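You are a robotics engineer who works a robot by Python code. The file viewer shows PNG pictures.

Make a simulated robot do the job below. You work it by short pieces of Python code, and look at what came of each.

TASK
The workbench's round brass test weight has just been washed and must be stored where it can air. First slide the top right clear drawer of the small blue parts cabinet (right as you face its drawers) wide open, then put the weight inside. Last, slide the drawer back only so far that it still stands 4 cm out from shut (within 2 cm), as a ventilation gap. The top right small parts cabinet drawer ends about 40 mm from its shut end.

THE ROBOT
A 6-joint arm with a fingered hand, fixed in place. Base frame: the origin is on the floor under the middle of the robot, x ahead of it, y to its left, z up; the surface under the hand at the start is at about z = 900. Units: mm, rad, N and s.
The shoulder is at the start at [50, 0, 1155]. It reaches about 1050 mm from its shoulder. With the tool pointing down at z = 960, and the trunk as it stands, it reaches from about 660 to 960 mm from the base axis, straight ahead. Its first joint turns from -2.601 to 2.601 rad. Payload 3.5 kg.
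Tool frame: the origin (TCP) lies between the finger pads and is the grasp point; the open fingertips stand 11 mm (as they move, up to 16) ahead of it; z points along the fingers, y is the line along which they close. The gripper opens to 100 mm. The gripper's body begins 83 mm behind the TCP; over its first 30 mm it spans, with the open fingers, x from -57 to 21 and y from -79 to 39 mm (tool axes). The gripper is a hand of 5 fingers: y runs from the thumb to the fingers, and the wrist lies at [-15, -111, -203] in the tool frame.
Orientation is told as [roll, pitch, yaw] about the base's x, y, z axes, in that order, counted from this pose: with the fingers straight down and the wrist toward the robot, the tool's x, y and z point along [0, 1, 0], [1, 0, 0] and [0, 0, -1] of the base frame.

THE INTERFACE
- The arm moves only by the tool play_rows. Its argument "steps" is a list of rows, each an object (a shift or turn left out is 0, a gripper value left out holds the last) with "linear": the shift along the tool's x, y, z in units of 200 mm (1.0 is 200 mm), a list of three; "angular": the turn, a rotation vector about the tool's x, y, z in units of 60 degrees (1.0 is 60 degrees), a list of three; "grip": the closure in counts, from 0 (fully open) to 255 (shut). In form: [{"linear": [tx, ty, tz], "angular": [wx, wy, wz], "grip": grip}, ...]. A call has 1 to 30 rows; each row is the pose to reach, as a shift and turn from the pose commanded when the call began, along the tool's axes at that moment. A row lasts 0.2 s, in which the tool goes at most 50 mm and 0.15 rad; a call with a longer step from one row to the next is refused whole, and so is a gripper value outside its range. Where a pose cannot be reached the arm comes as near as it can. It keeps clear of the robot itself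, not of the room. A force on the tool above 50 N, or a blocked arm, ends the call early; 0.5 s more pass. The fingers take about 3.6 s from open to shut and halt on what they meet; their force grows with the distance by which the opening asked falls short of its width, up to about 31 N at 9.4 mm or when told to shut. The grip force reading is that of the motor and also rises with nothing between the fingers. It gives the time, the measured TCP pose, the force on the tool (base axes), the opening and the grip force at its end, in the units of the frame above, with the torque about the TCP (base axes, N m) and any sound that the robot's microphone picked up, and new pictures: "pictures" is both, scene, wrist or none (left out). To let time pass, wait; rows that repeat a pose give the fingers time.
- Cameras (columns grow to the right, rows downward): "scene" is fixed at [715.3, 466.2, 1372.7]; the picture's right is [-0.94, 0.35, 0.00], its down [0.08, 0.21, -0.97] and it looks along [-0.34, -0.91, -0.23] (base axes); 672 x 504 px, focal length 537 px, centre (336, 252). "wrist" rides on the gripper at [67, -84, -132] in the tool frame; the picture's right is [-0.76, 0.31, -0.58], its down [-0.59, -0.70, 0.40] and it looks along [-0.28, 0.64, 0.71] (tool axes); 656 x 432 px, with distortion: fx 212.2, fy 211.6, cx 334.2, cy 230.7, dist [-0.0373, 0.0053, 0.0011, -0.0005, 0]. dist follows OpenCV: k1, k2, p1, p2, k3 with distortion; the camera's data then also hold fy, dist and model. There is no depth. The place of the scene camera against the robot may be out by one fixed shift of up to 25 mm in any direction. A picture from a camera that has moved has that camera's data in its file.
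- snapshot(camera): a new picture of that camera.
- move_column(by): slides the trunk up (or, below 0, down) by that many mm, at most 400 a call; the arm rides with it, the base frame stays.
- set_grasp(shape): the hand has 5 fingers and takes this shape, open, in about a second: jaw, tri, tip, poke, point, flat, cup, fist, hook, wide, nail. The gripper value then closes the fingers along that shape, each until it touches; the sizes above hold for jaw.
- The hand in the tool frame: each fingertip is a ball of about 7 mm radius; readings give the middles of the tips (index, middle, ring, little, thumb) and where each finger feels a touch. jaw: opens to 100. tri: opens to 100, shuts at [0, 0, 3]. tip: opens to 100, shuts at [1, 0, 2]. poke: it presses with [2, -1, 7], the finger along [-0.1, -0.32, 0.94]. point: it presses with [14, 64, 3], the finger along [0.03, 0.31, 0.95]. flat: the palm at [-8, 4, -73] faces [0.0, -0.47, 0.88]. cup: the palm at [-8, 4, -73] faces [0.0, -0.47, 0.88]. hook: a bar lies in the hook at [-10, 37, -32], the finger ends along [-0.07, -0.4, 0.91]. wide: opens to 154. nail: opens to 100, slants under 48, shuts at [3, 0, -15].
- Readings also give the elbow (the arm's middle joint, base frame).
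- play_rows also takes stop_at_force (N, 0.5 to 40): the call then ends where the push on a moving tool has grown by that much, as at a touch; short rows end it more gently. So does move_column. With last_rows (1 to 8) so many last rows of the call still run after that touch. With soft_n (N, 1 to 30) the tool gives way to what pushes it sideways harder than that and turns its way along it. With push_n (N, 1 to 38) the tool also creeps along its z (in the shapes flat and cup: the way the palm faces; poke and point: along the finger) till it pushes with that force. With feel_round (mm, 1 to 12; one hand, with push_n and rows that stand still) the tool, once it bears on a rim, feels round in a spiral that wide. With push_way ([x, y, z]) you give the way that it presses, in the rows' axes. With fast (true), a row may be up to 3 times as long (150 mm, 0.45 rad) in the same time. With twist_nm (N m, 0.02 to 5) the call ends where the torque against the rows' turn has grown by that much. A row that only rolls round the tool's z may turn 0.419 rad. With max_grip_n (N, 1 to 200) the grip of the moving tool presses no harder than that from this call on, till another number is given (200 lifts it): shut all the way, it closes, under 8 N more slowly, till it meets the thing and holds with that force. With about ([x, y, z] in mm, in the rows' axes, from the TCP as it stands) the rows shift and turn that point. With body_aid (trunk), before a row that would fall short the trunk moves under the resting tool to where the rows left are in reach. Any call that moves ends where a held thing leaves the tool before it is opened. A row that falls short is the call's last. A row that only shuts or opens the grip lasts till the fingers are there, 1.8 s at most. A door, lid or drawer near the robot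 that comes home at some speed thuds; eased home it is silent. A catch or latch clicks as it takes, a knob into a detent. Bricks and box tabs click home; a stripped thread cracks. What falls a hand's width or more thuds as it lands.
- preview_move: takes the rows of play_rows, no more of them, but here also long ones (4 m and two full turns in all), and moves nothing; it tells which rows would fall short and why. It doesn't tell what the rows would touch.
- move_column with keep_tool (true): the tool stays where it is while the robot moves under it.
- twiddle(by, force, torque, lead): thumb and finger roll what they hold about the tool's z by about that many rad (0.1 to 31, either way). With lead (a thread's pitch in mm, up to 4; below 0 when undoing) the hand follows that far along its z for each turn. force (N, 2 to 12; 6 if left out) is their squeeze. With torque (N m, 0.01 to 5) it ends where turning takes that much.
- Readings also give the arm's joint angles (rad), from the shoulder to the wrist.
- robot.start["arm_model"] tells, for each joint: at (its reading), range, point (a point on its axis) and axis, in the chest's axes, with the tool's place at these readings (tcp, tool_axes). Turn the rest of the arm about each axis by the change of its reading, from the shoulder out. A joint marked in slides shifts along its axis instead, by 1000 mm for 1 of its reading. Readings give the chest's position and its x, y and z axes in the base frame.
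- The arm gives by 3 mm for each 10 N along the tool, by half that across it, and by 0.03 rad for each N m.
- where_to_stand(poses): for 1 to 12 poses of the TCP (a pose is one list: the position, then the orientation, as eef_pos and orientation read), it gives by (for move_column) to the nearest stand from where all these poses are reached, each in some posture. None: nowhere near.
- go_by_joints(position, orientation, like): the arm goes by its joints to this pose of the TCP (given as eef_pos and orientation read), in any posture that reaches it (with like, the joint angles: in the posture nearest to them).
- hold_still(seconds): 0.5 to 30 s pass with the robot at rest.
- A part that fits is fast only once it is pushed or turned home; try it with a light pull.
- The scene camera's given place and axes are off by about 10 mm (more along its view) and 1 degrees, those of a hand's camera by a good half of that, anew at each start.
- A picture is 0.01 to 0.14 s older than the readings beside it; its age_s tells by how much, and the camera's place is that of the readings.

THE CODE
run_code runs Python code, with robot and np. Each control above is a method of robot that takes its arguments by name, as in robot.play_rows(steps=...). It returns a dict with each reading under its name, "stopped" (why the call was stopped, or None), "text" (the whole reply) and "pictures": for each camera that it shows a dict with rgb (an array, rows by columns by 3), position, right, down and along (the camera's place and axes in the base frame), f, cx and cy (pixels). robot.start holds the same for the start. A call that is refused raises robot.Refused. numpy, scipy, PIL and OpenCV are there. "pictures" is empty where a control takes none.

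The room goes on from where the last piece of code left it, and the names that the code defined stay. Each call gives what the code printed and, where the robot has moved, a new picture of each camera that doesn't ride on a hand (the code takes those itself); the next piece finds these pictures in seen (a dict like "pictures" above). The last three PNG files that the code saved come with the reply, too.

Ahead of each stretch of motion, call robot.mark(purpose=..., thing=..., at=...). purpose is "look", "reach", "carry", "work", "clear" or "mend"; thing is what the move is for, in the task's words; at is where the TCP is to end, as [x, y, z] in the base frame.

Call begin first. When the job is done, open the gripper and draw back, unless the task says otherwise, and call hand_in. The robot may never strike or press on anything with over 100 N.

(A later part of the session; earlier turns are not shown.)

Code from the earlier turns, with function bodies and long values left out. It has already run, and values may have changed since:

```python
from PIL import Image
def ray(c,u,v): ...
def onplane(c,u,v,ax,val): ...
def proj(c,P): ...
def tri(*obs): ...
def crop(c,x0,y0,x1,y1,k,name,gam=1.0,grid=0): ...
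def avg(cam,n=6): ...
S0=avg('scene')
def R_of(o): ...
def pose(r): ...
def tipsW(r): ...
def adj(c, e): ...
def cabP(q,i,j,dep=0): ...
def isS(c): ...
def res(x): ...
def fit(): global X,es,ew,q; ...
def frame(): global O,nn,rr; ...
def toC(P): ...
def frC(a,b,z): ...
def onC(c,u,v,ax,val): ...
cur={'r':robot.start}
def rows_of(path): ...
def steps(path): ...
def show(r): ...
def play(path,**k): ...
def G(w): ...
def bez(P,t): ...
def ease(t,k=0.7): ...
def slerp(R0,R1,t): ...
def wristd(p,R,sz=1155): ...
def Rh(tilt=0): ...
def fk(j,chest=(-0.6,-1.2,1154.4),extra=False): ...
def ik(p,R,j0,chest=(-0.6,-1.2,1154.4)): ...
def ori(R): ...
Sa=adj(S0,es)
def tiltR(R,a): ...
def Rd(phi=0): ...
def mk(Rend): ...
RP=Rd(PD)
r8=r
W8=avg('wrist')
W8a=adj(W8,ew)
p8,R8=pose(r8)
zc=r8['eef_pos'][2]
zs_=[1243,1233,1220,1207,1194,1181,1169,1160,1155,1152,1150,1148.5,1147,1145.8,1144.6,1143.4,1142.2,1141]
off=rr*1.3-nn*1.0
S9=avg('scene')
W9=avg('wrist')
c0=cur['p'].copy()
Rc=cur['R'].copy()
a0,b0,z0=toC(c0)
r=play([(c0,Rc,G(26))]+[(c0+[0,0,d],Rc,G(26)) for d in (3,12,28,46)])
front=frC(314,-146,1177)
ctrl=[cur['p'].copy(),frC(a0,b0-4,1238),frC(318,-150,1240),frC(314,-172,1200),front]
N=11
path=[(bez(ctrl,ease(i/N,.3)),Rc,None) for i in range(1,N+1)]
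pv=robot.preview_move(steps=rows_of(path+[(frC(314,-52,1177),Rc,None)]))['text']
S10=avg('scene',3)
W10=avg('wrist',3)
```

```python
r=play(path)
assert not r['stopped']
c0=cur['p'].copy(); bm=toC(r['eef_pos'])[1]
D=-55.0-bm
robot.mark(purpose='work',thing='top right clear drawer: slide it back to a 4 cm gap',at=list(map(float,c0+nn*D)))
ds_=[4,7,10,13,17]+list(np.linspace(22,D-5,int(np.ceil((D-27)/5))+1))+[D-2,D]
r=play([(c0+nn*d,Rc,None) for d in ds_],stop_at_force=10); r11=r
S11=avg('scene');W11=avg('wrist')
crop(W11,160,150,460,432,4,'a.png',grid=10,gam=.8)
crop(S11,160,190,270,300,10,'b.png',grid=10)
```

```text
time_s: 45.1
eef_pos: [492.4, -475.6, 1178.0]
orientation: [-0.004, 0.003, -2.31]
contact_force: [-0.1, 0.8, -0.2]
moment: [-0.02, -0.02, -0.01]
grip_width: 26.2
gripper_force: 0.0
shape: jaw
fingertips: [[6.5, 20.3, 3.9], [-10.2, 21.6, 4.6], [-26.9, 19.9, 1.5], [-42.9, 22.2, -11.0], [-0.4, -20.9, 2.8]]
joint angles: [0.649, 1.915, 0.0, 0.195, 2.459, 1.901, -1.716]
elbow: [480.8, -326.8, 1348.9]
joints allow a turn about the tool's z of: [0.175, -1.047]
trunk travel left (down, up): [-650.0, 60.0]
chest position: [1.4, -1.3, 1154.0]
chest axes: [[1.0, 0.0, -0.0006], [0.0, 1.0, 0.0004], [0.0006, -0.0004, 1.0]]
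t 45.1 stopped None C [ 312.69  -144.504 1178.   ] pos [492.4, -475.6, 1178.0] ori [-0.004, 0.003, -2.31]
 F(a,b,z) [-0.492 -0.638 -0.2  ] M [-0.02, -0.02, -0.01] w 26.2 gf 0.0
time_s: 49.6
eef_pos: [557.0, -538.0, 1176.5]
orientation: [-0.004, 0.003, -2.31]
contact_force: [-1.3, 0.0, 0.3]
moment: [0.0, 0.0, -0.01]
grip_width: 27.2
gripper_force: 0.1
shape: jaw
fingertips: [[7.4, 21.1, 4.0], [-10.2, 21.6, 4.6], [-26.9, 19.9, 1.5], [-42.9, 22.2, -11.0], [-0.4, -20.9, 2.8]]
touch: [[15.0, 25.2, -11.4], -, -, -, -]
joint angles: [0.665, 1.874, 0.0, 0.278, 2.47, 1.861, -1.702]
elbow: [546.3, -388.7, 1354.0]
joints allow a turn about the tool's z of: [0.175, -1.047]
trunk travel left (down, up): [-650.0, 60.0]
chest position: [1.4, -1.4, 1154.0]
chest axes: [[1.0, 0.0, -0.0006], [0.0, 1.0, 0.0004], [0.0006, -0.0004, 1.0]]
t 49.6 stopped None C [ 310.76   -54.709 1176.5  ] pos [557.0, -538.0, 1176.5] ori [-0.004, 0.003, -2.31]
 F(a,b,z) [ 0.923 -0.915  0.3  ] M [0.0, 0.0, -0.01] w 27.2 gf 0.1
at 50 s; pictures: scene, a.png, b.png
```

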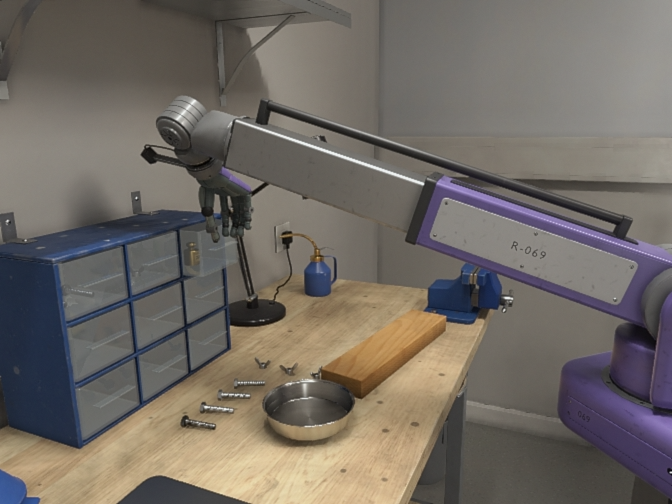

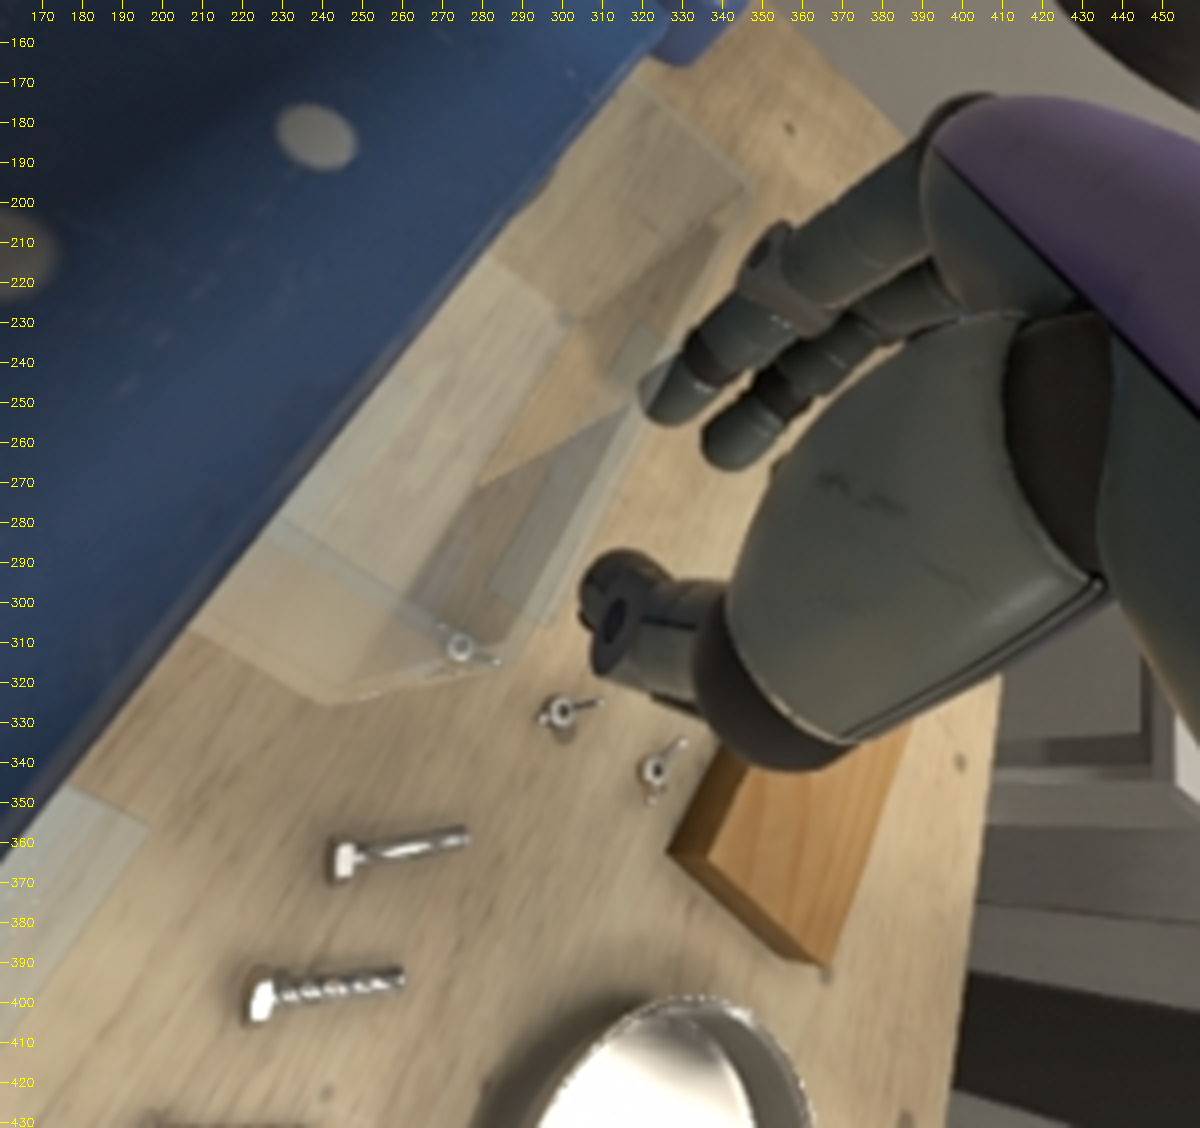

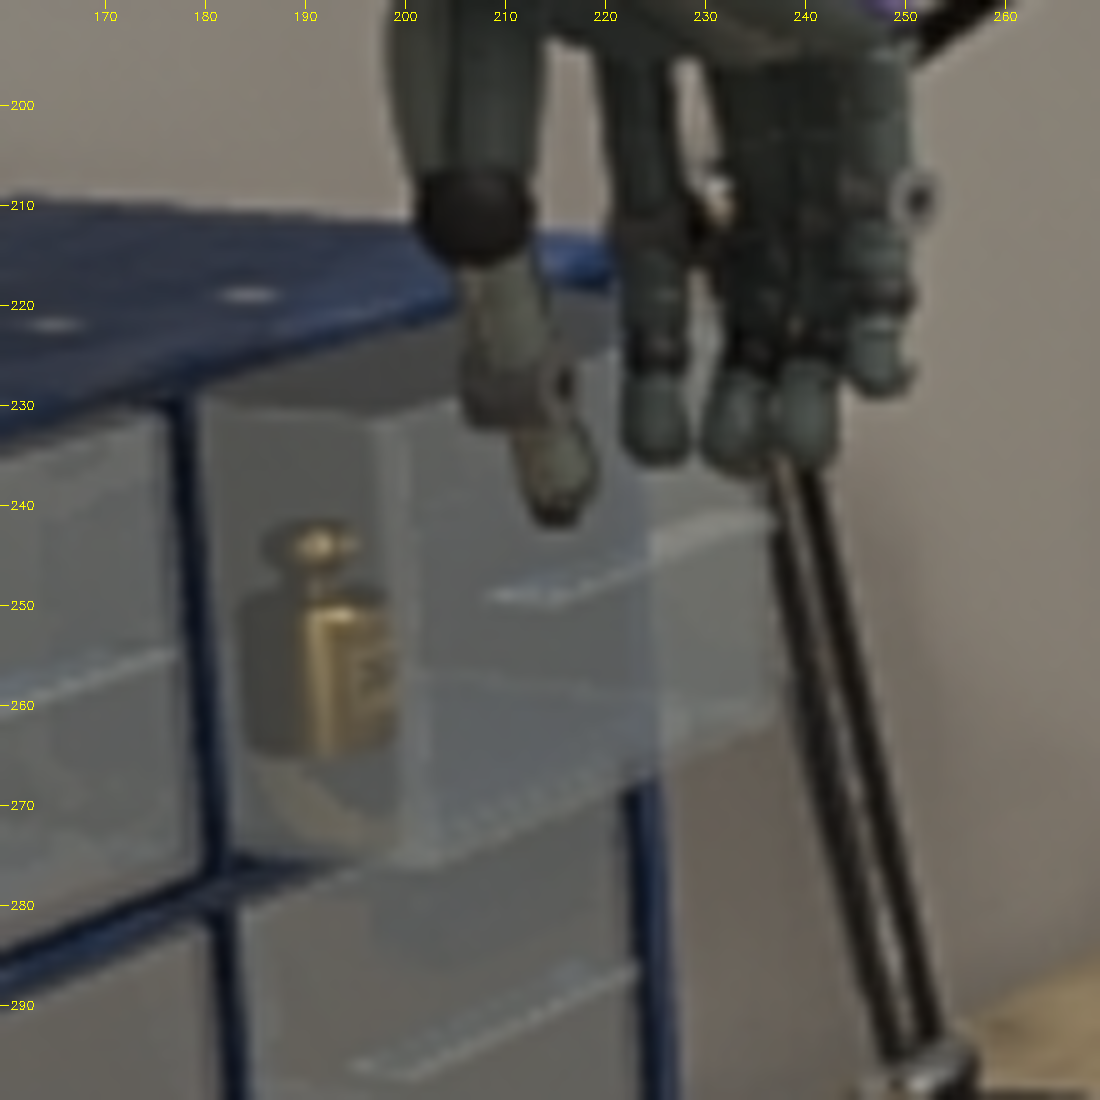

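```python
W11a=adj(W11,ew)
g1=onC(Sa,190.8,247.5,0,286)[1]-onC(Sa,208,249,0,286)[1]
g2_=onC(W11a,197,357,2,1151)[1]-onC(W11a,297,306.5,2,1151)[1]
print('gap scene',g1,'gap wrist (vs. neighbour tab)',g2_)
assert abs(g1-40)<8 and abs(g2_-40)<8
c0=cur['p'].copy(); Rc=cur['R'].copy(); end=frC(295,-205,1225); Re=Rd(np.radians(14))
N=12
path=[(bez([c0,c0-nn*80,end],ease(i/N,.9)),slerp(Rc,Re,ease(i/N,1)),G(26)*(1-max(0,i-1)/(N-1))) for i in range(1,N+1)]
pv=robot.preview_move(steps=rows_of(path))['text']; print(pv); assert 'would fall short' not in pv
robot.mark(purpose='clear',thing='top right clear drawer',at=list(map(float,end)))
r=play(path)
S12=avg('scene');W12=avg('wrist')
crop(S12,160,190,270,300,10,'b.png',grid=10)
crop(W12,0,0,656,432,2,'a.png')
d=np.abs(S12['rgb'].astype(int)-S0['rgb']).max(2); Image.fromarray(np.clip(d*4,0,255).astype(np.uint8)).save('c.png')
```

```text
gap scene 39.71049616297046 gap wrist (vs. neighbour tab) 40.05065863338331
every row is in reach
fingertips at the last pose, as now bent (base frame): [[459.0, -442.0, 1221.0], [444.0, -433.0, 1221.0], [430.0, -423.0, 1224.0], [416.0, -416.0, 1236.0], [475.0, -402.0, 1222.0]]
time_s: 53.1
eef_pos: [465.2, -420.5, 1226.6]
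orientation: [0.003, 0.0, -2.113]
contact_force: [0.6, 0.0, 0.2]
moment: [-0.02, -0.01, -0.01]
grip_width: 99.8
gripper_force: 0.1
shape: jaw
fingertips: [[6.2, 55.0, 0.4], [-11.0, 56.6, 4.3], [-27.7, 56.8, 0.3], [-43.2, 53.9, -21.8], [-0.3, -58.6, 3.3]]
joint angles: [0.604, 2.028, 0.0, 0.141, 2.454, 1.892, -1.902]
elbow: [433.6, -266.2, 1386.5]
joints allow a turn about the tool's z of: [0.175, -0.873]
trunk travel left (down, up): [-650.0, 60.0]
chest position: [1.2, -1.1, 1154.0]
chest axes: [[1.0, 0.0, -0.0005], [0.0, 1.0, 0.0002], [0.0005, -0.0002, 1.0]]
t 53.1 stopped None C [ 293.204 -202.78  1226.6  ] pos [465.2, -420.5, 1226.6] ori [0.003, 0.0, -2.113]
 F(a,b,z) [-0.426  0.422  0.2  ] M [-0.02, -0.01, -0.01] w 99.8 gf 0.1
at 53 s; pictures: scene, b.png, a.png, c.png
```

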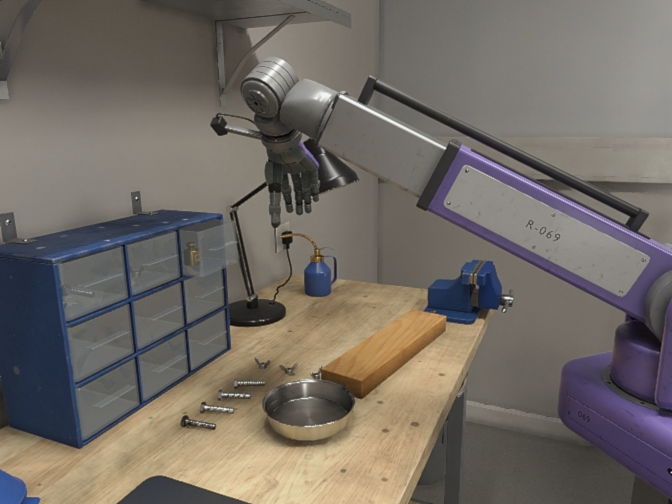

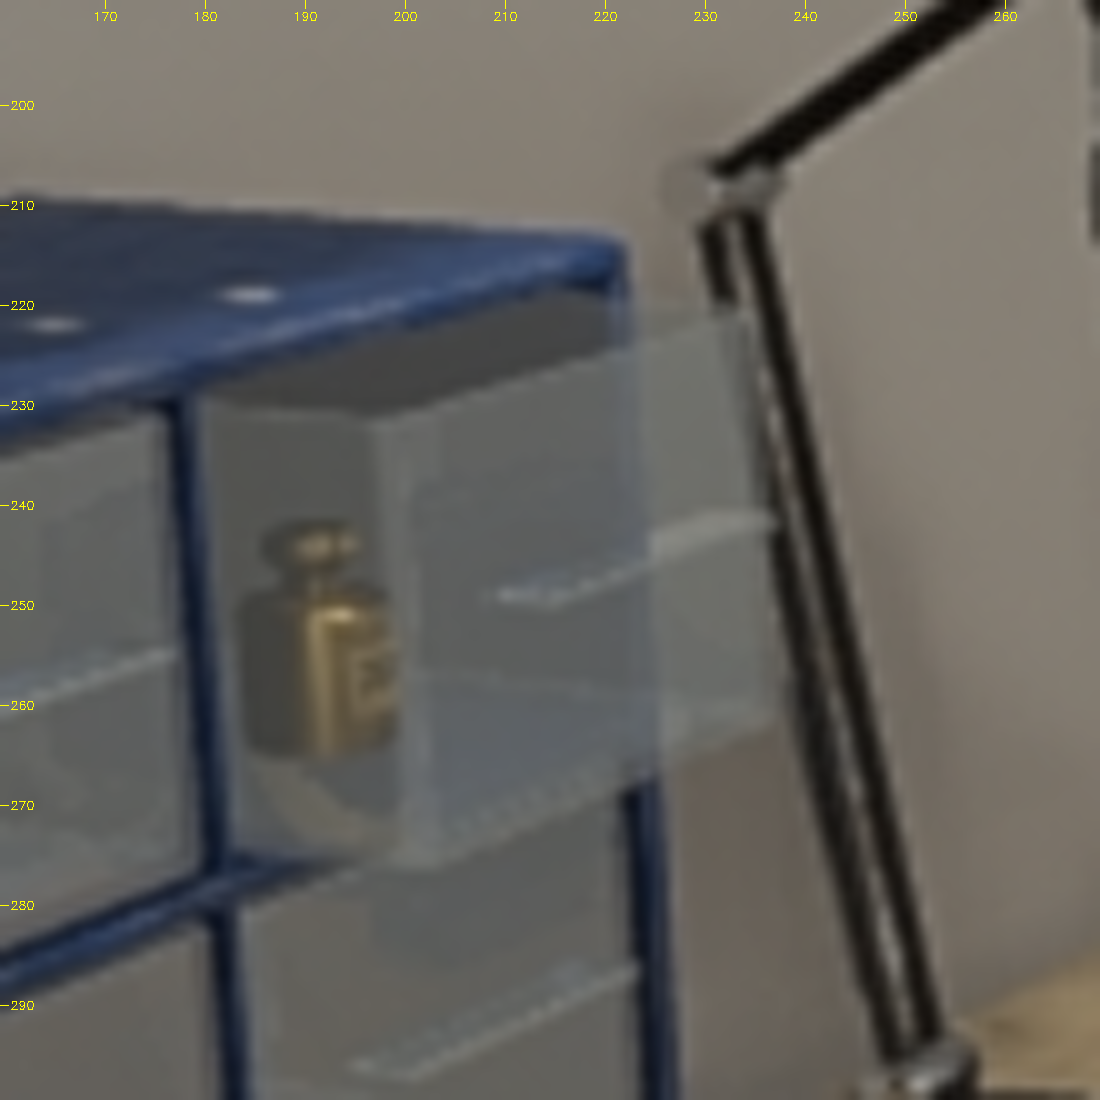

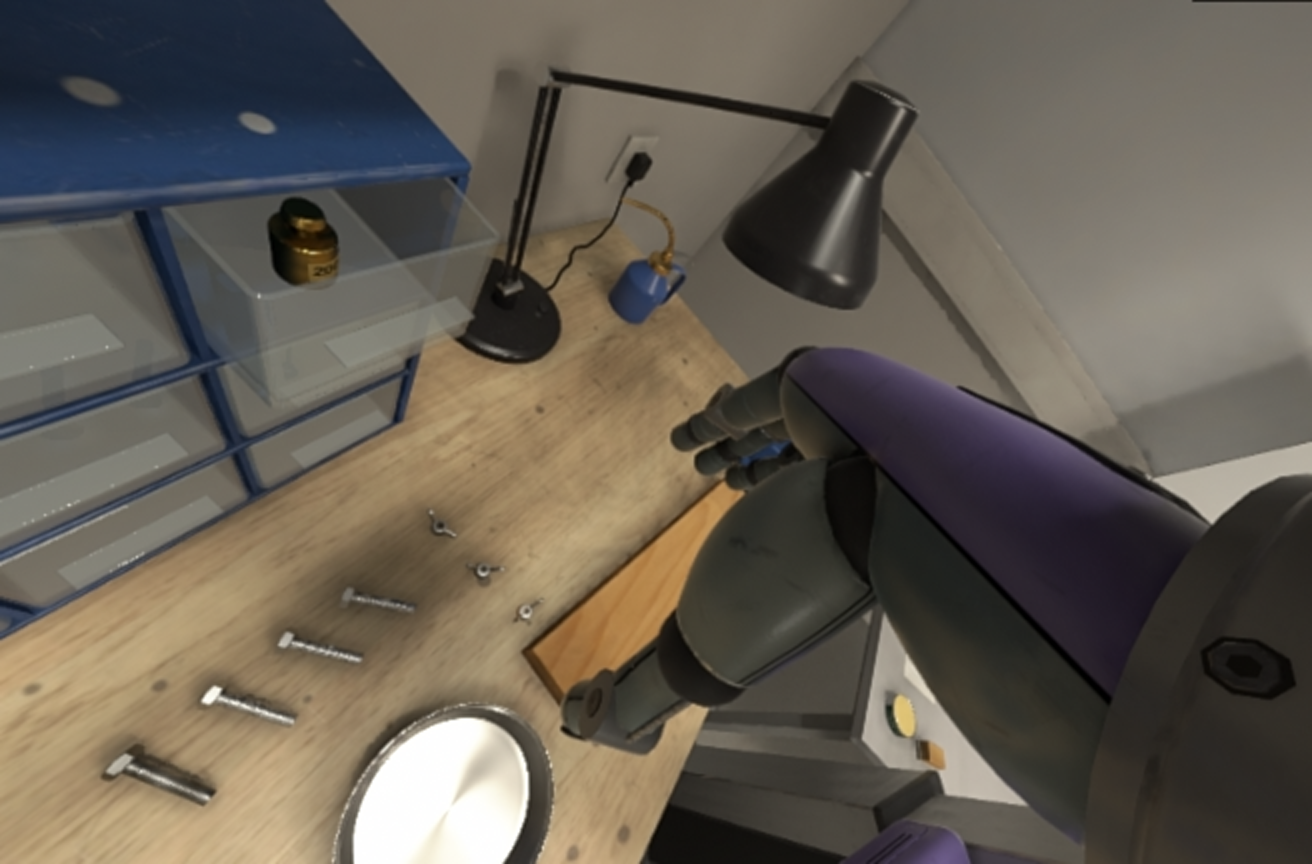

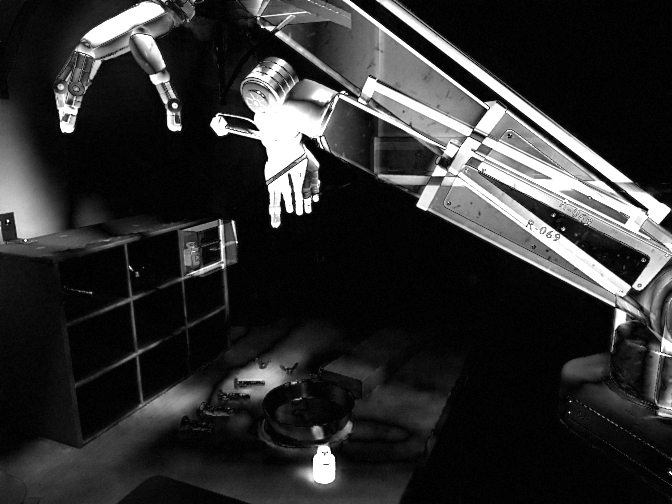

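Request:
hand_in()

```text
Handed in.
```

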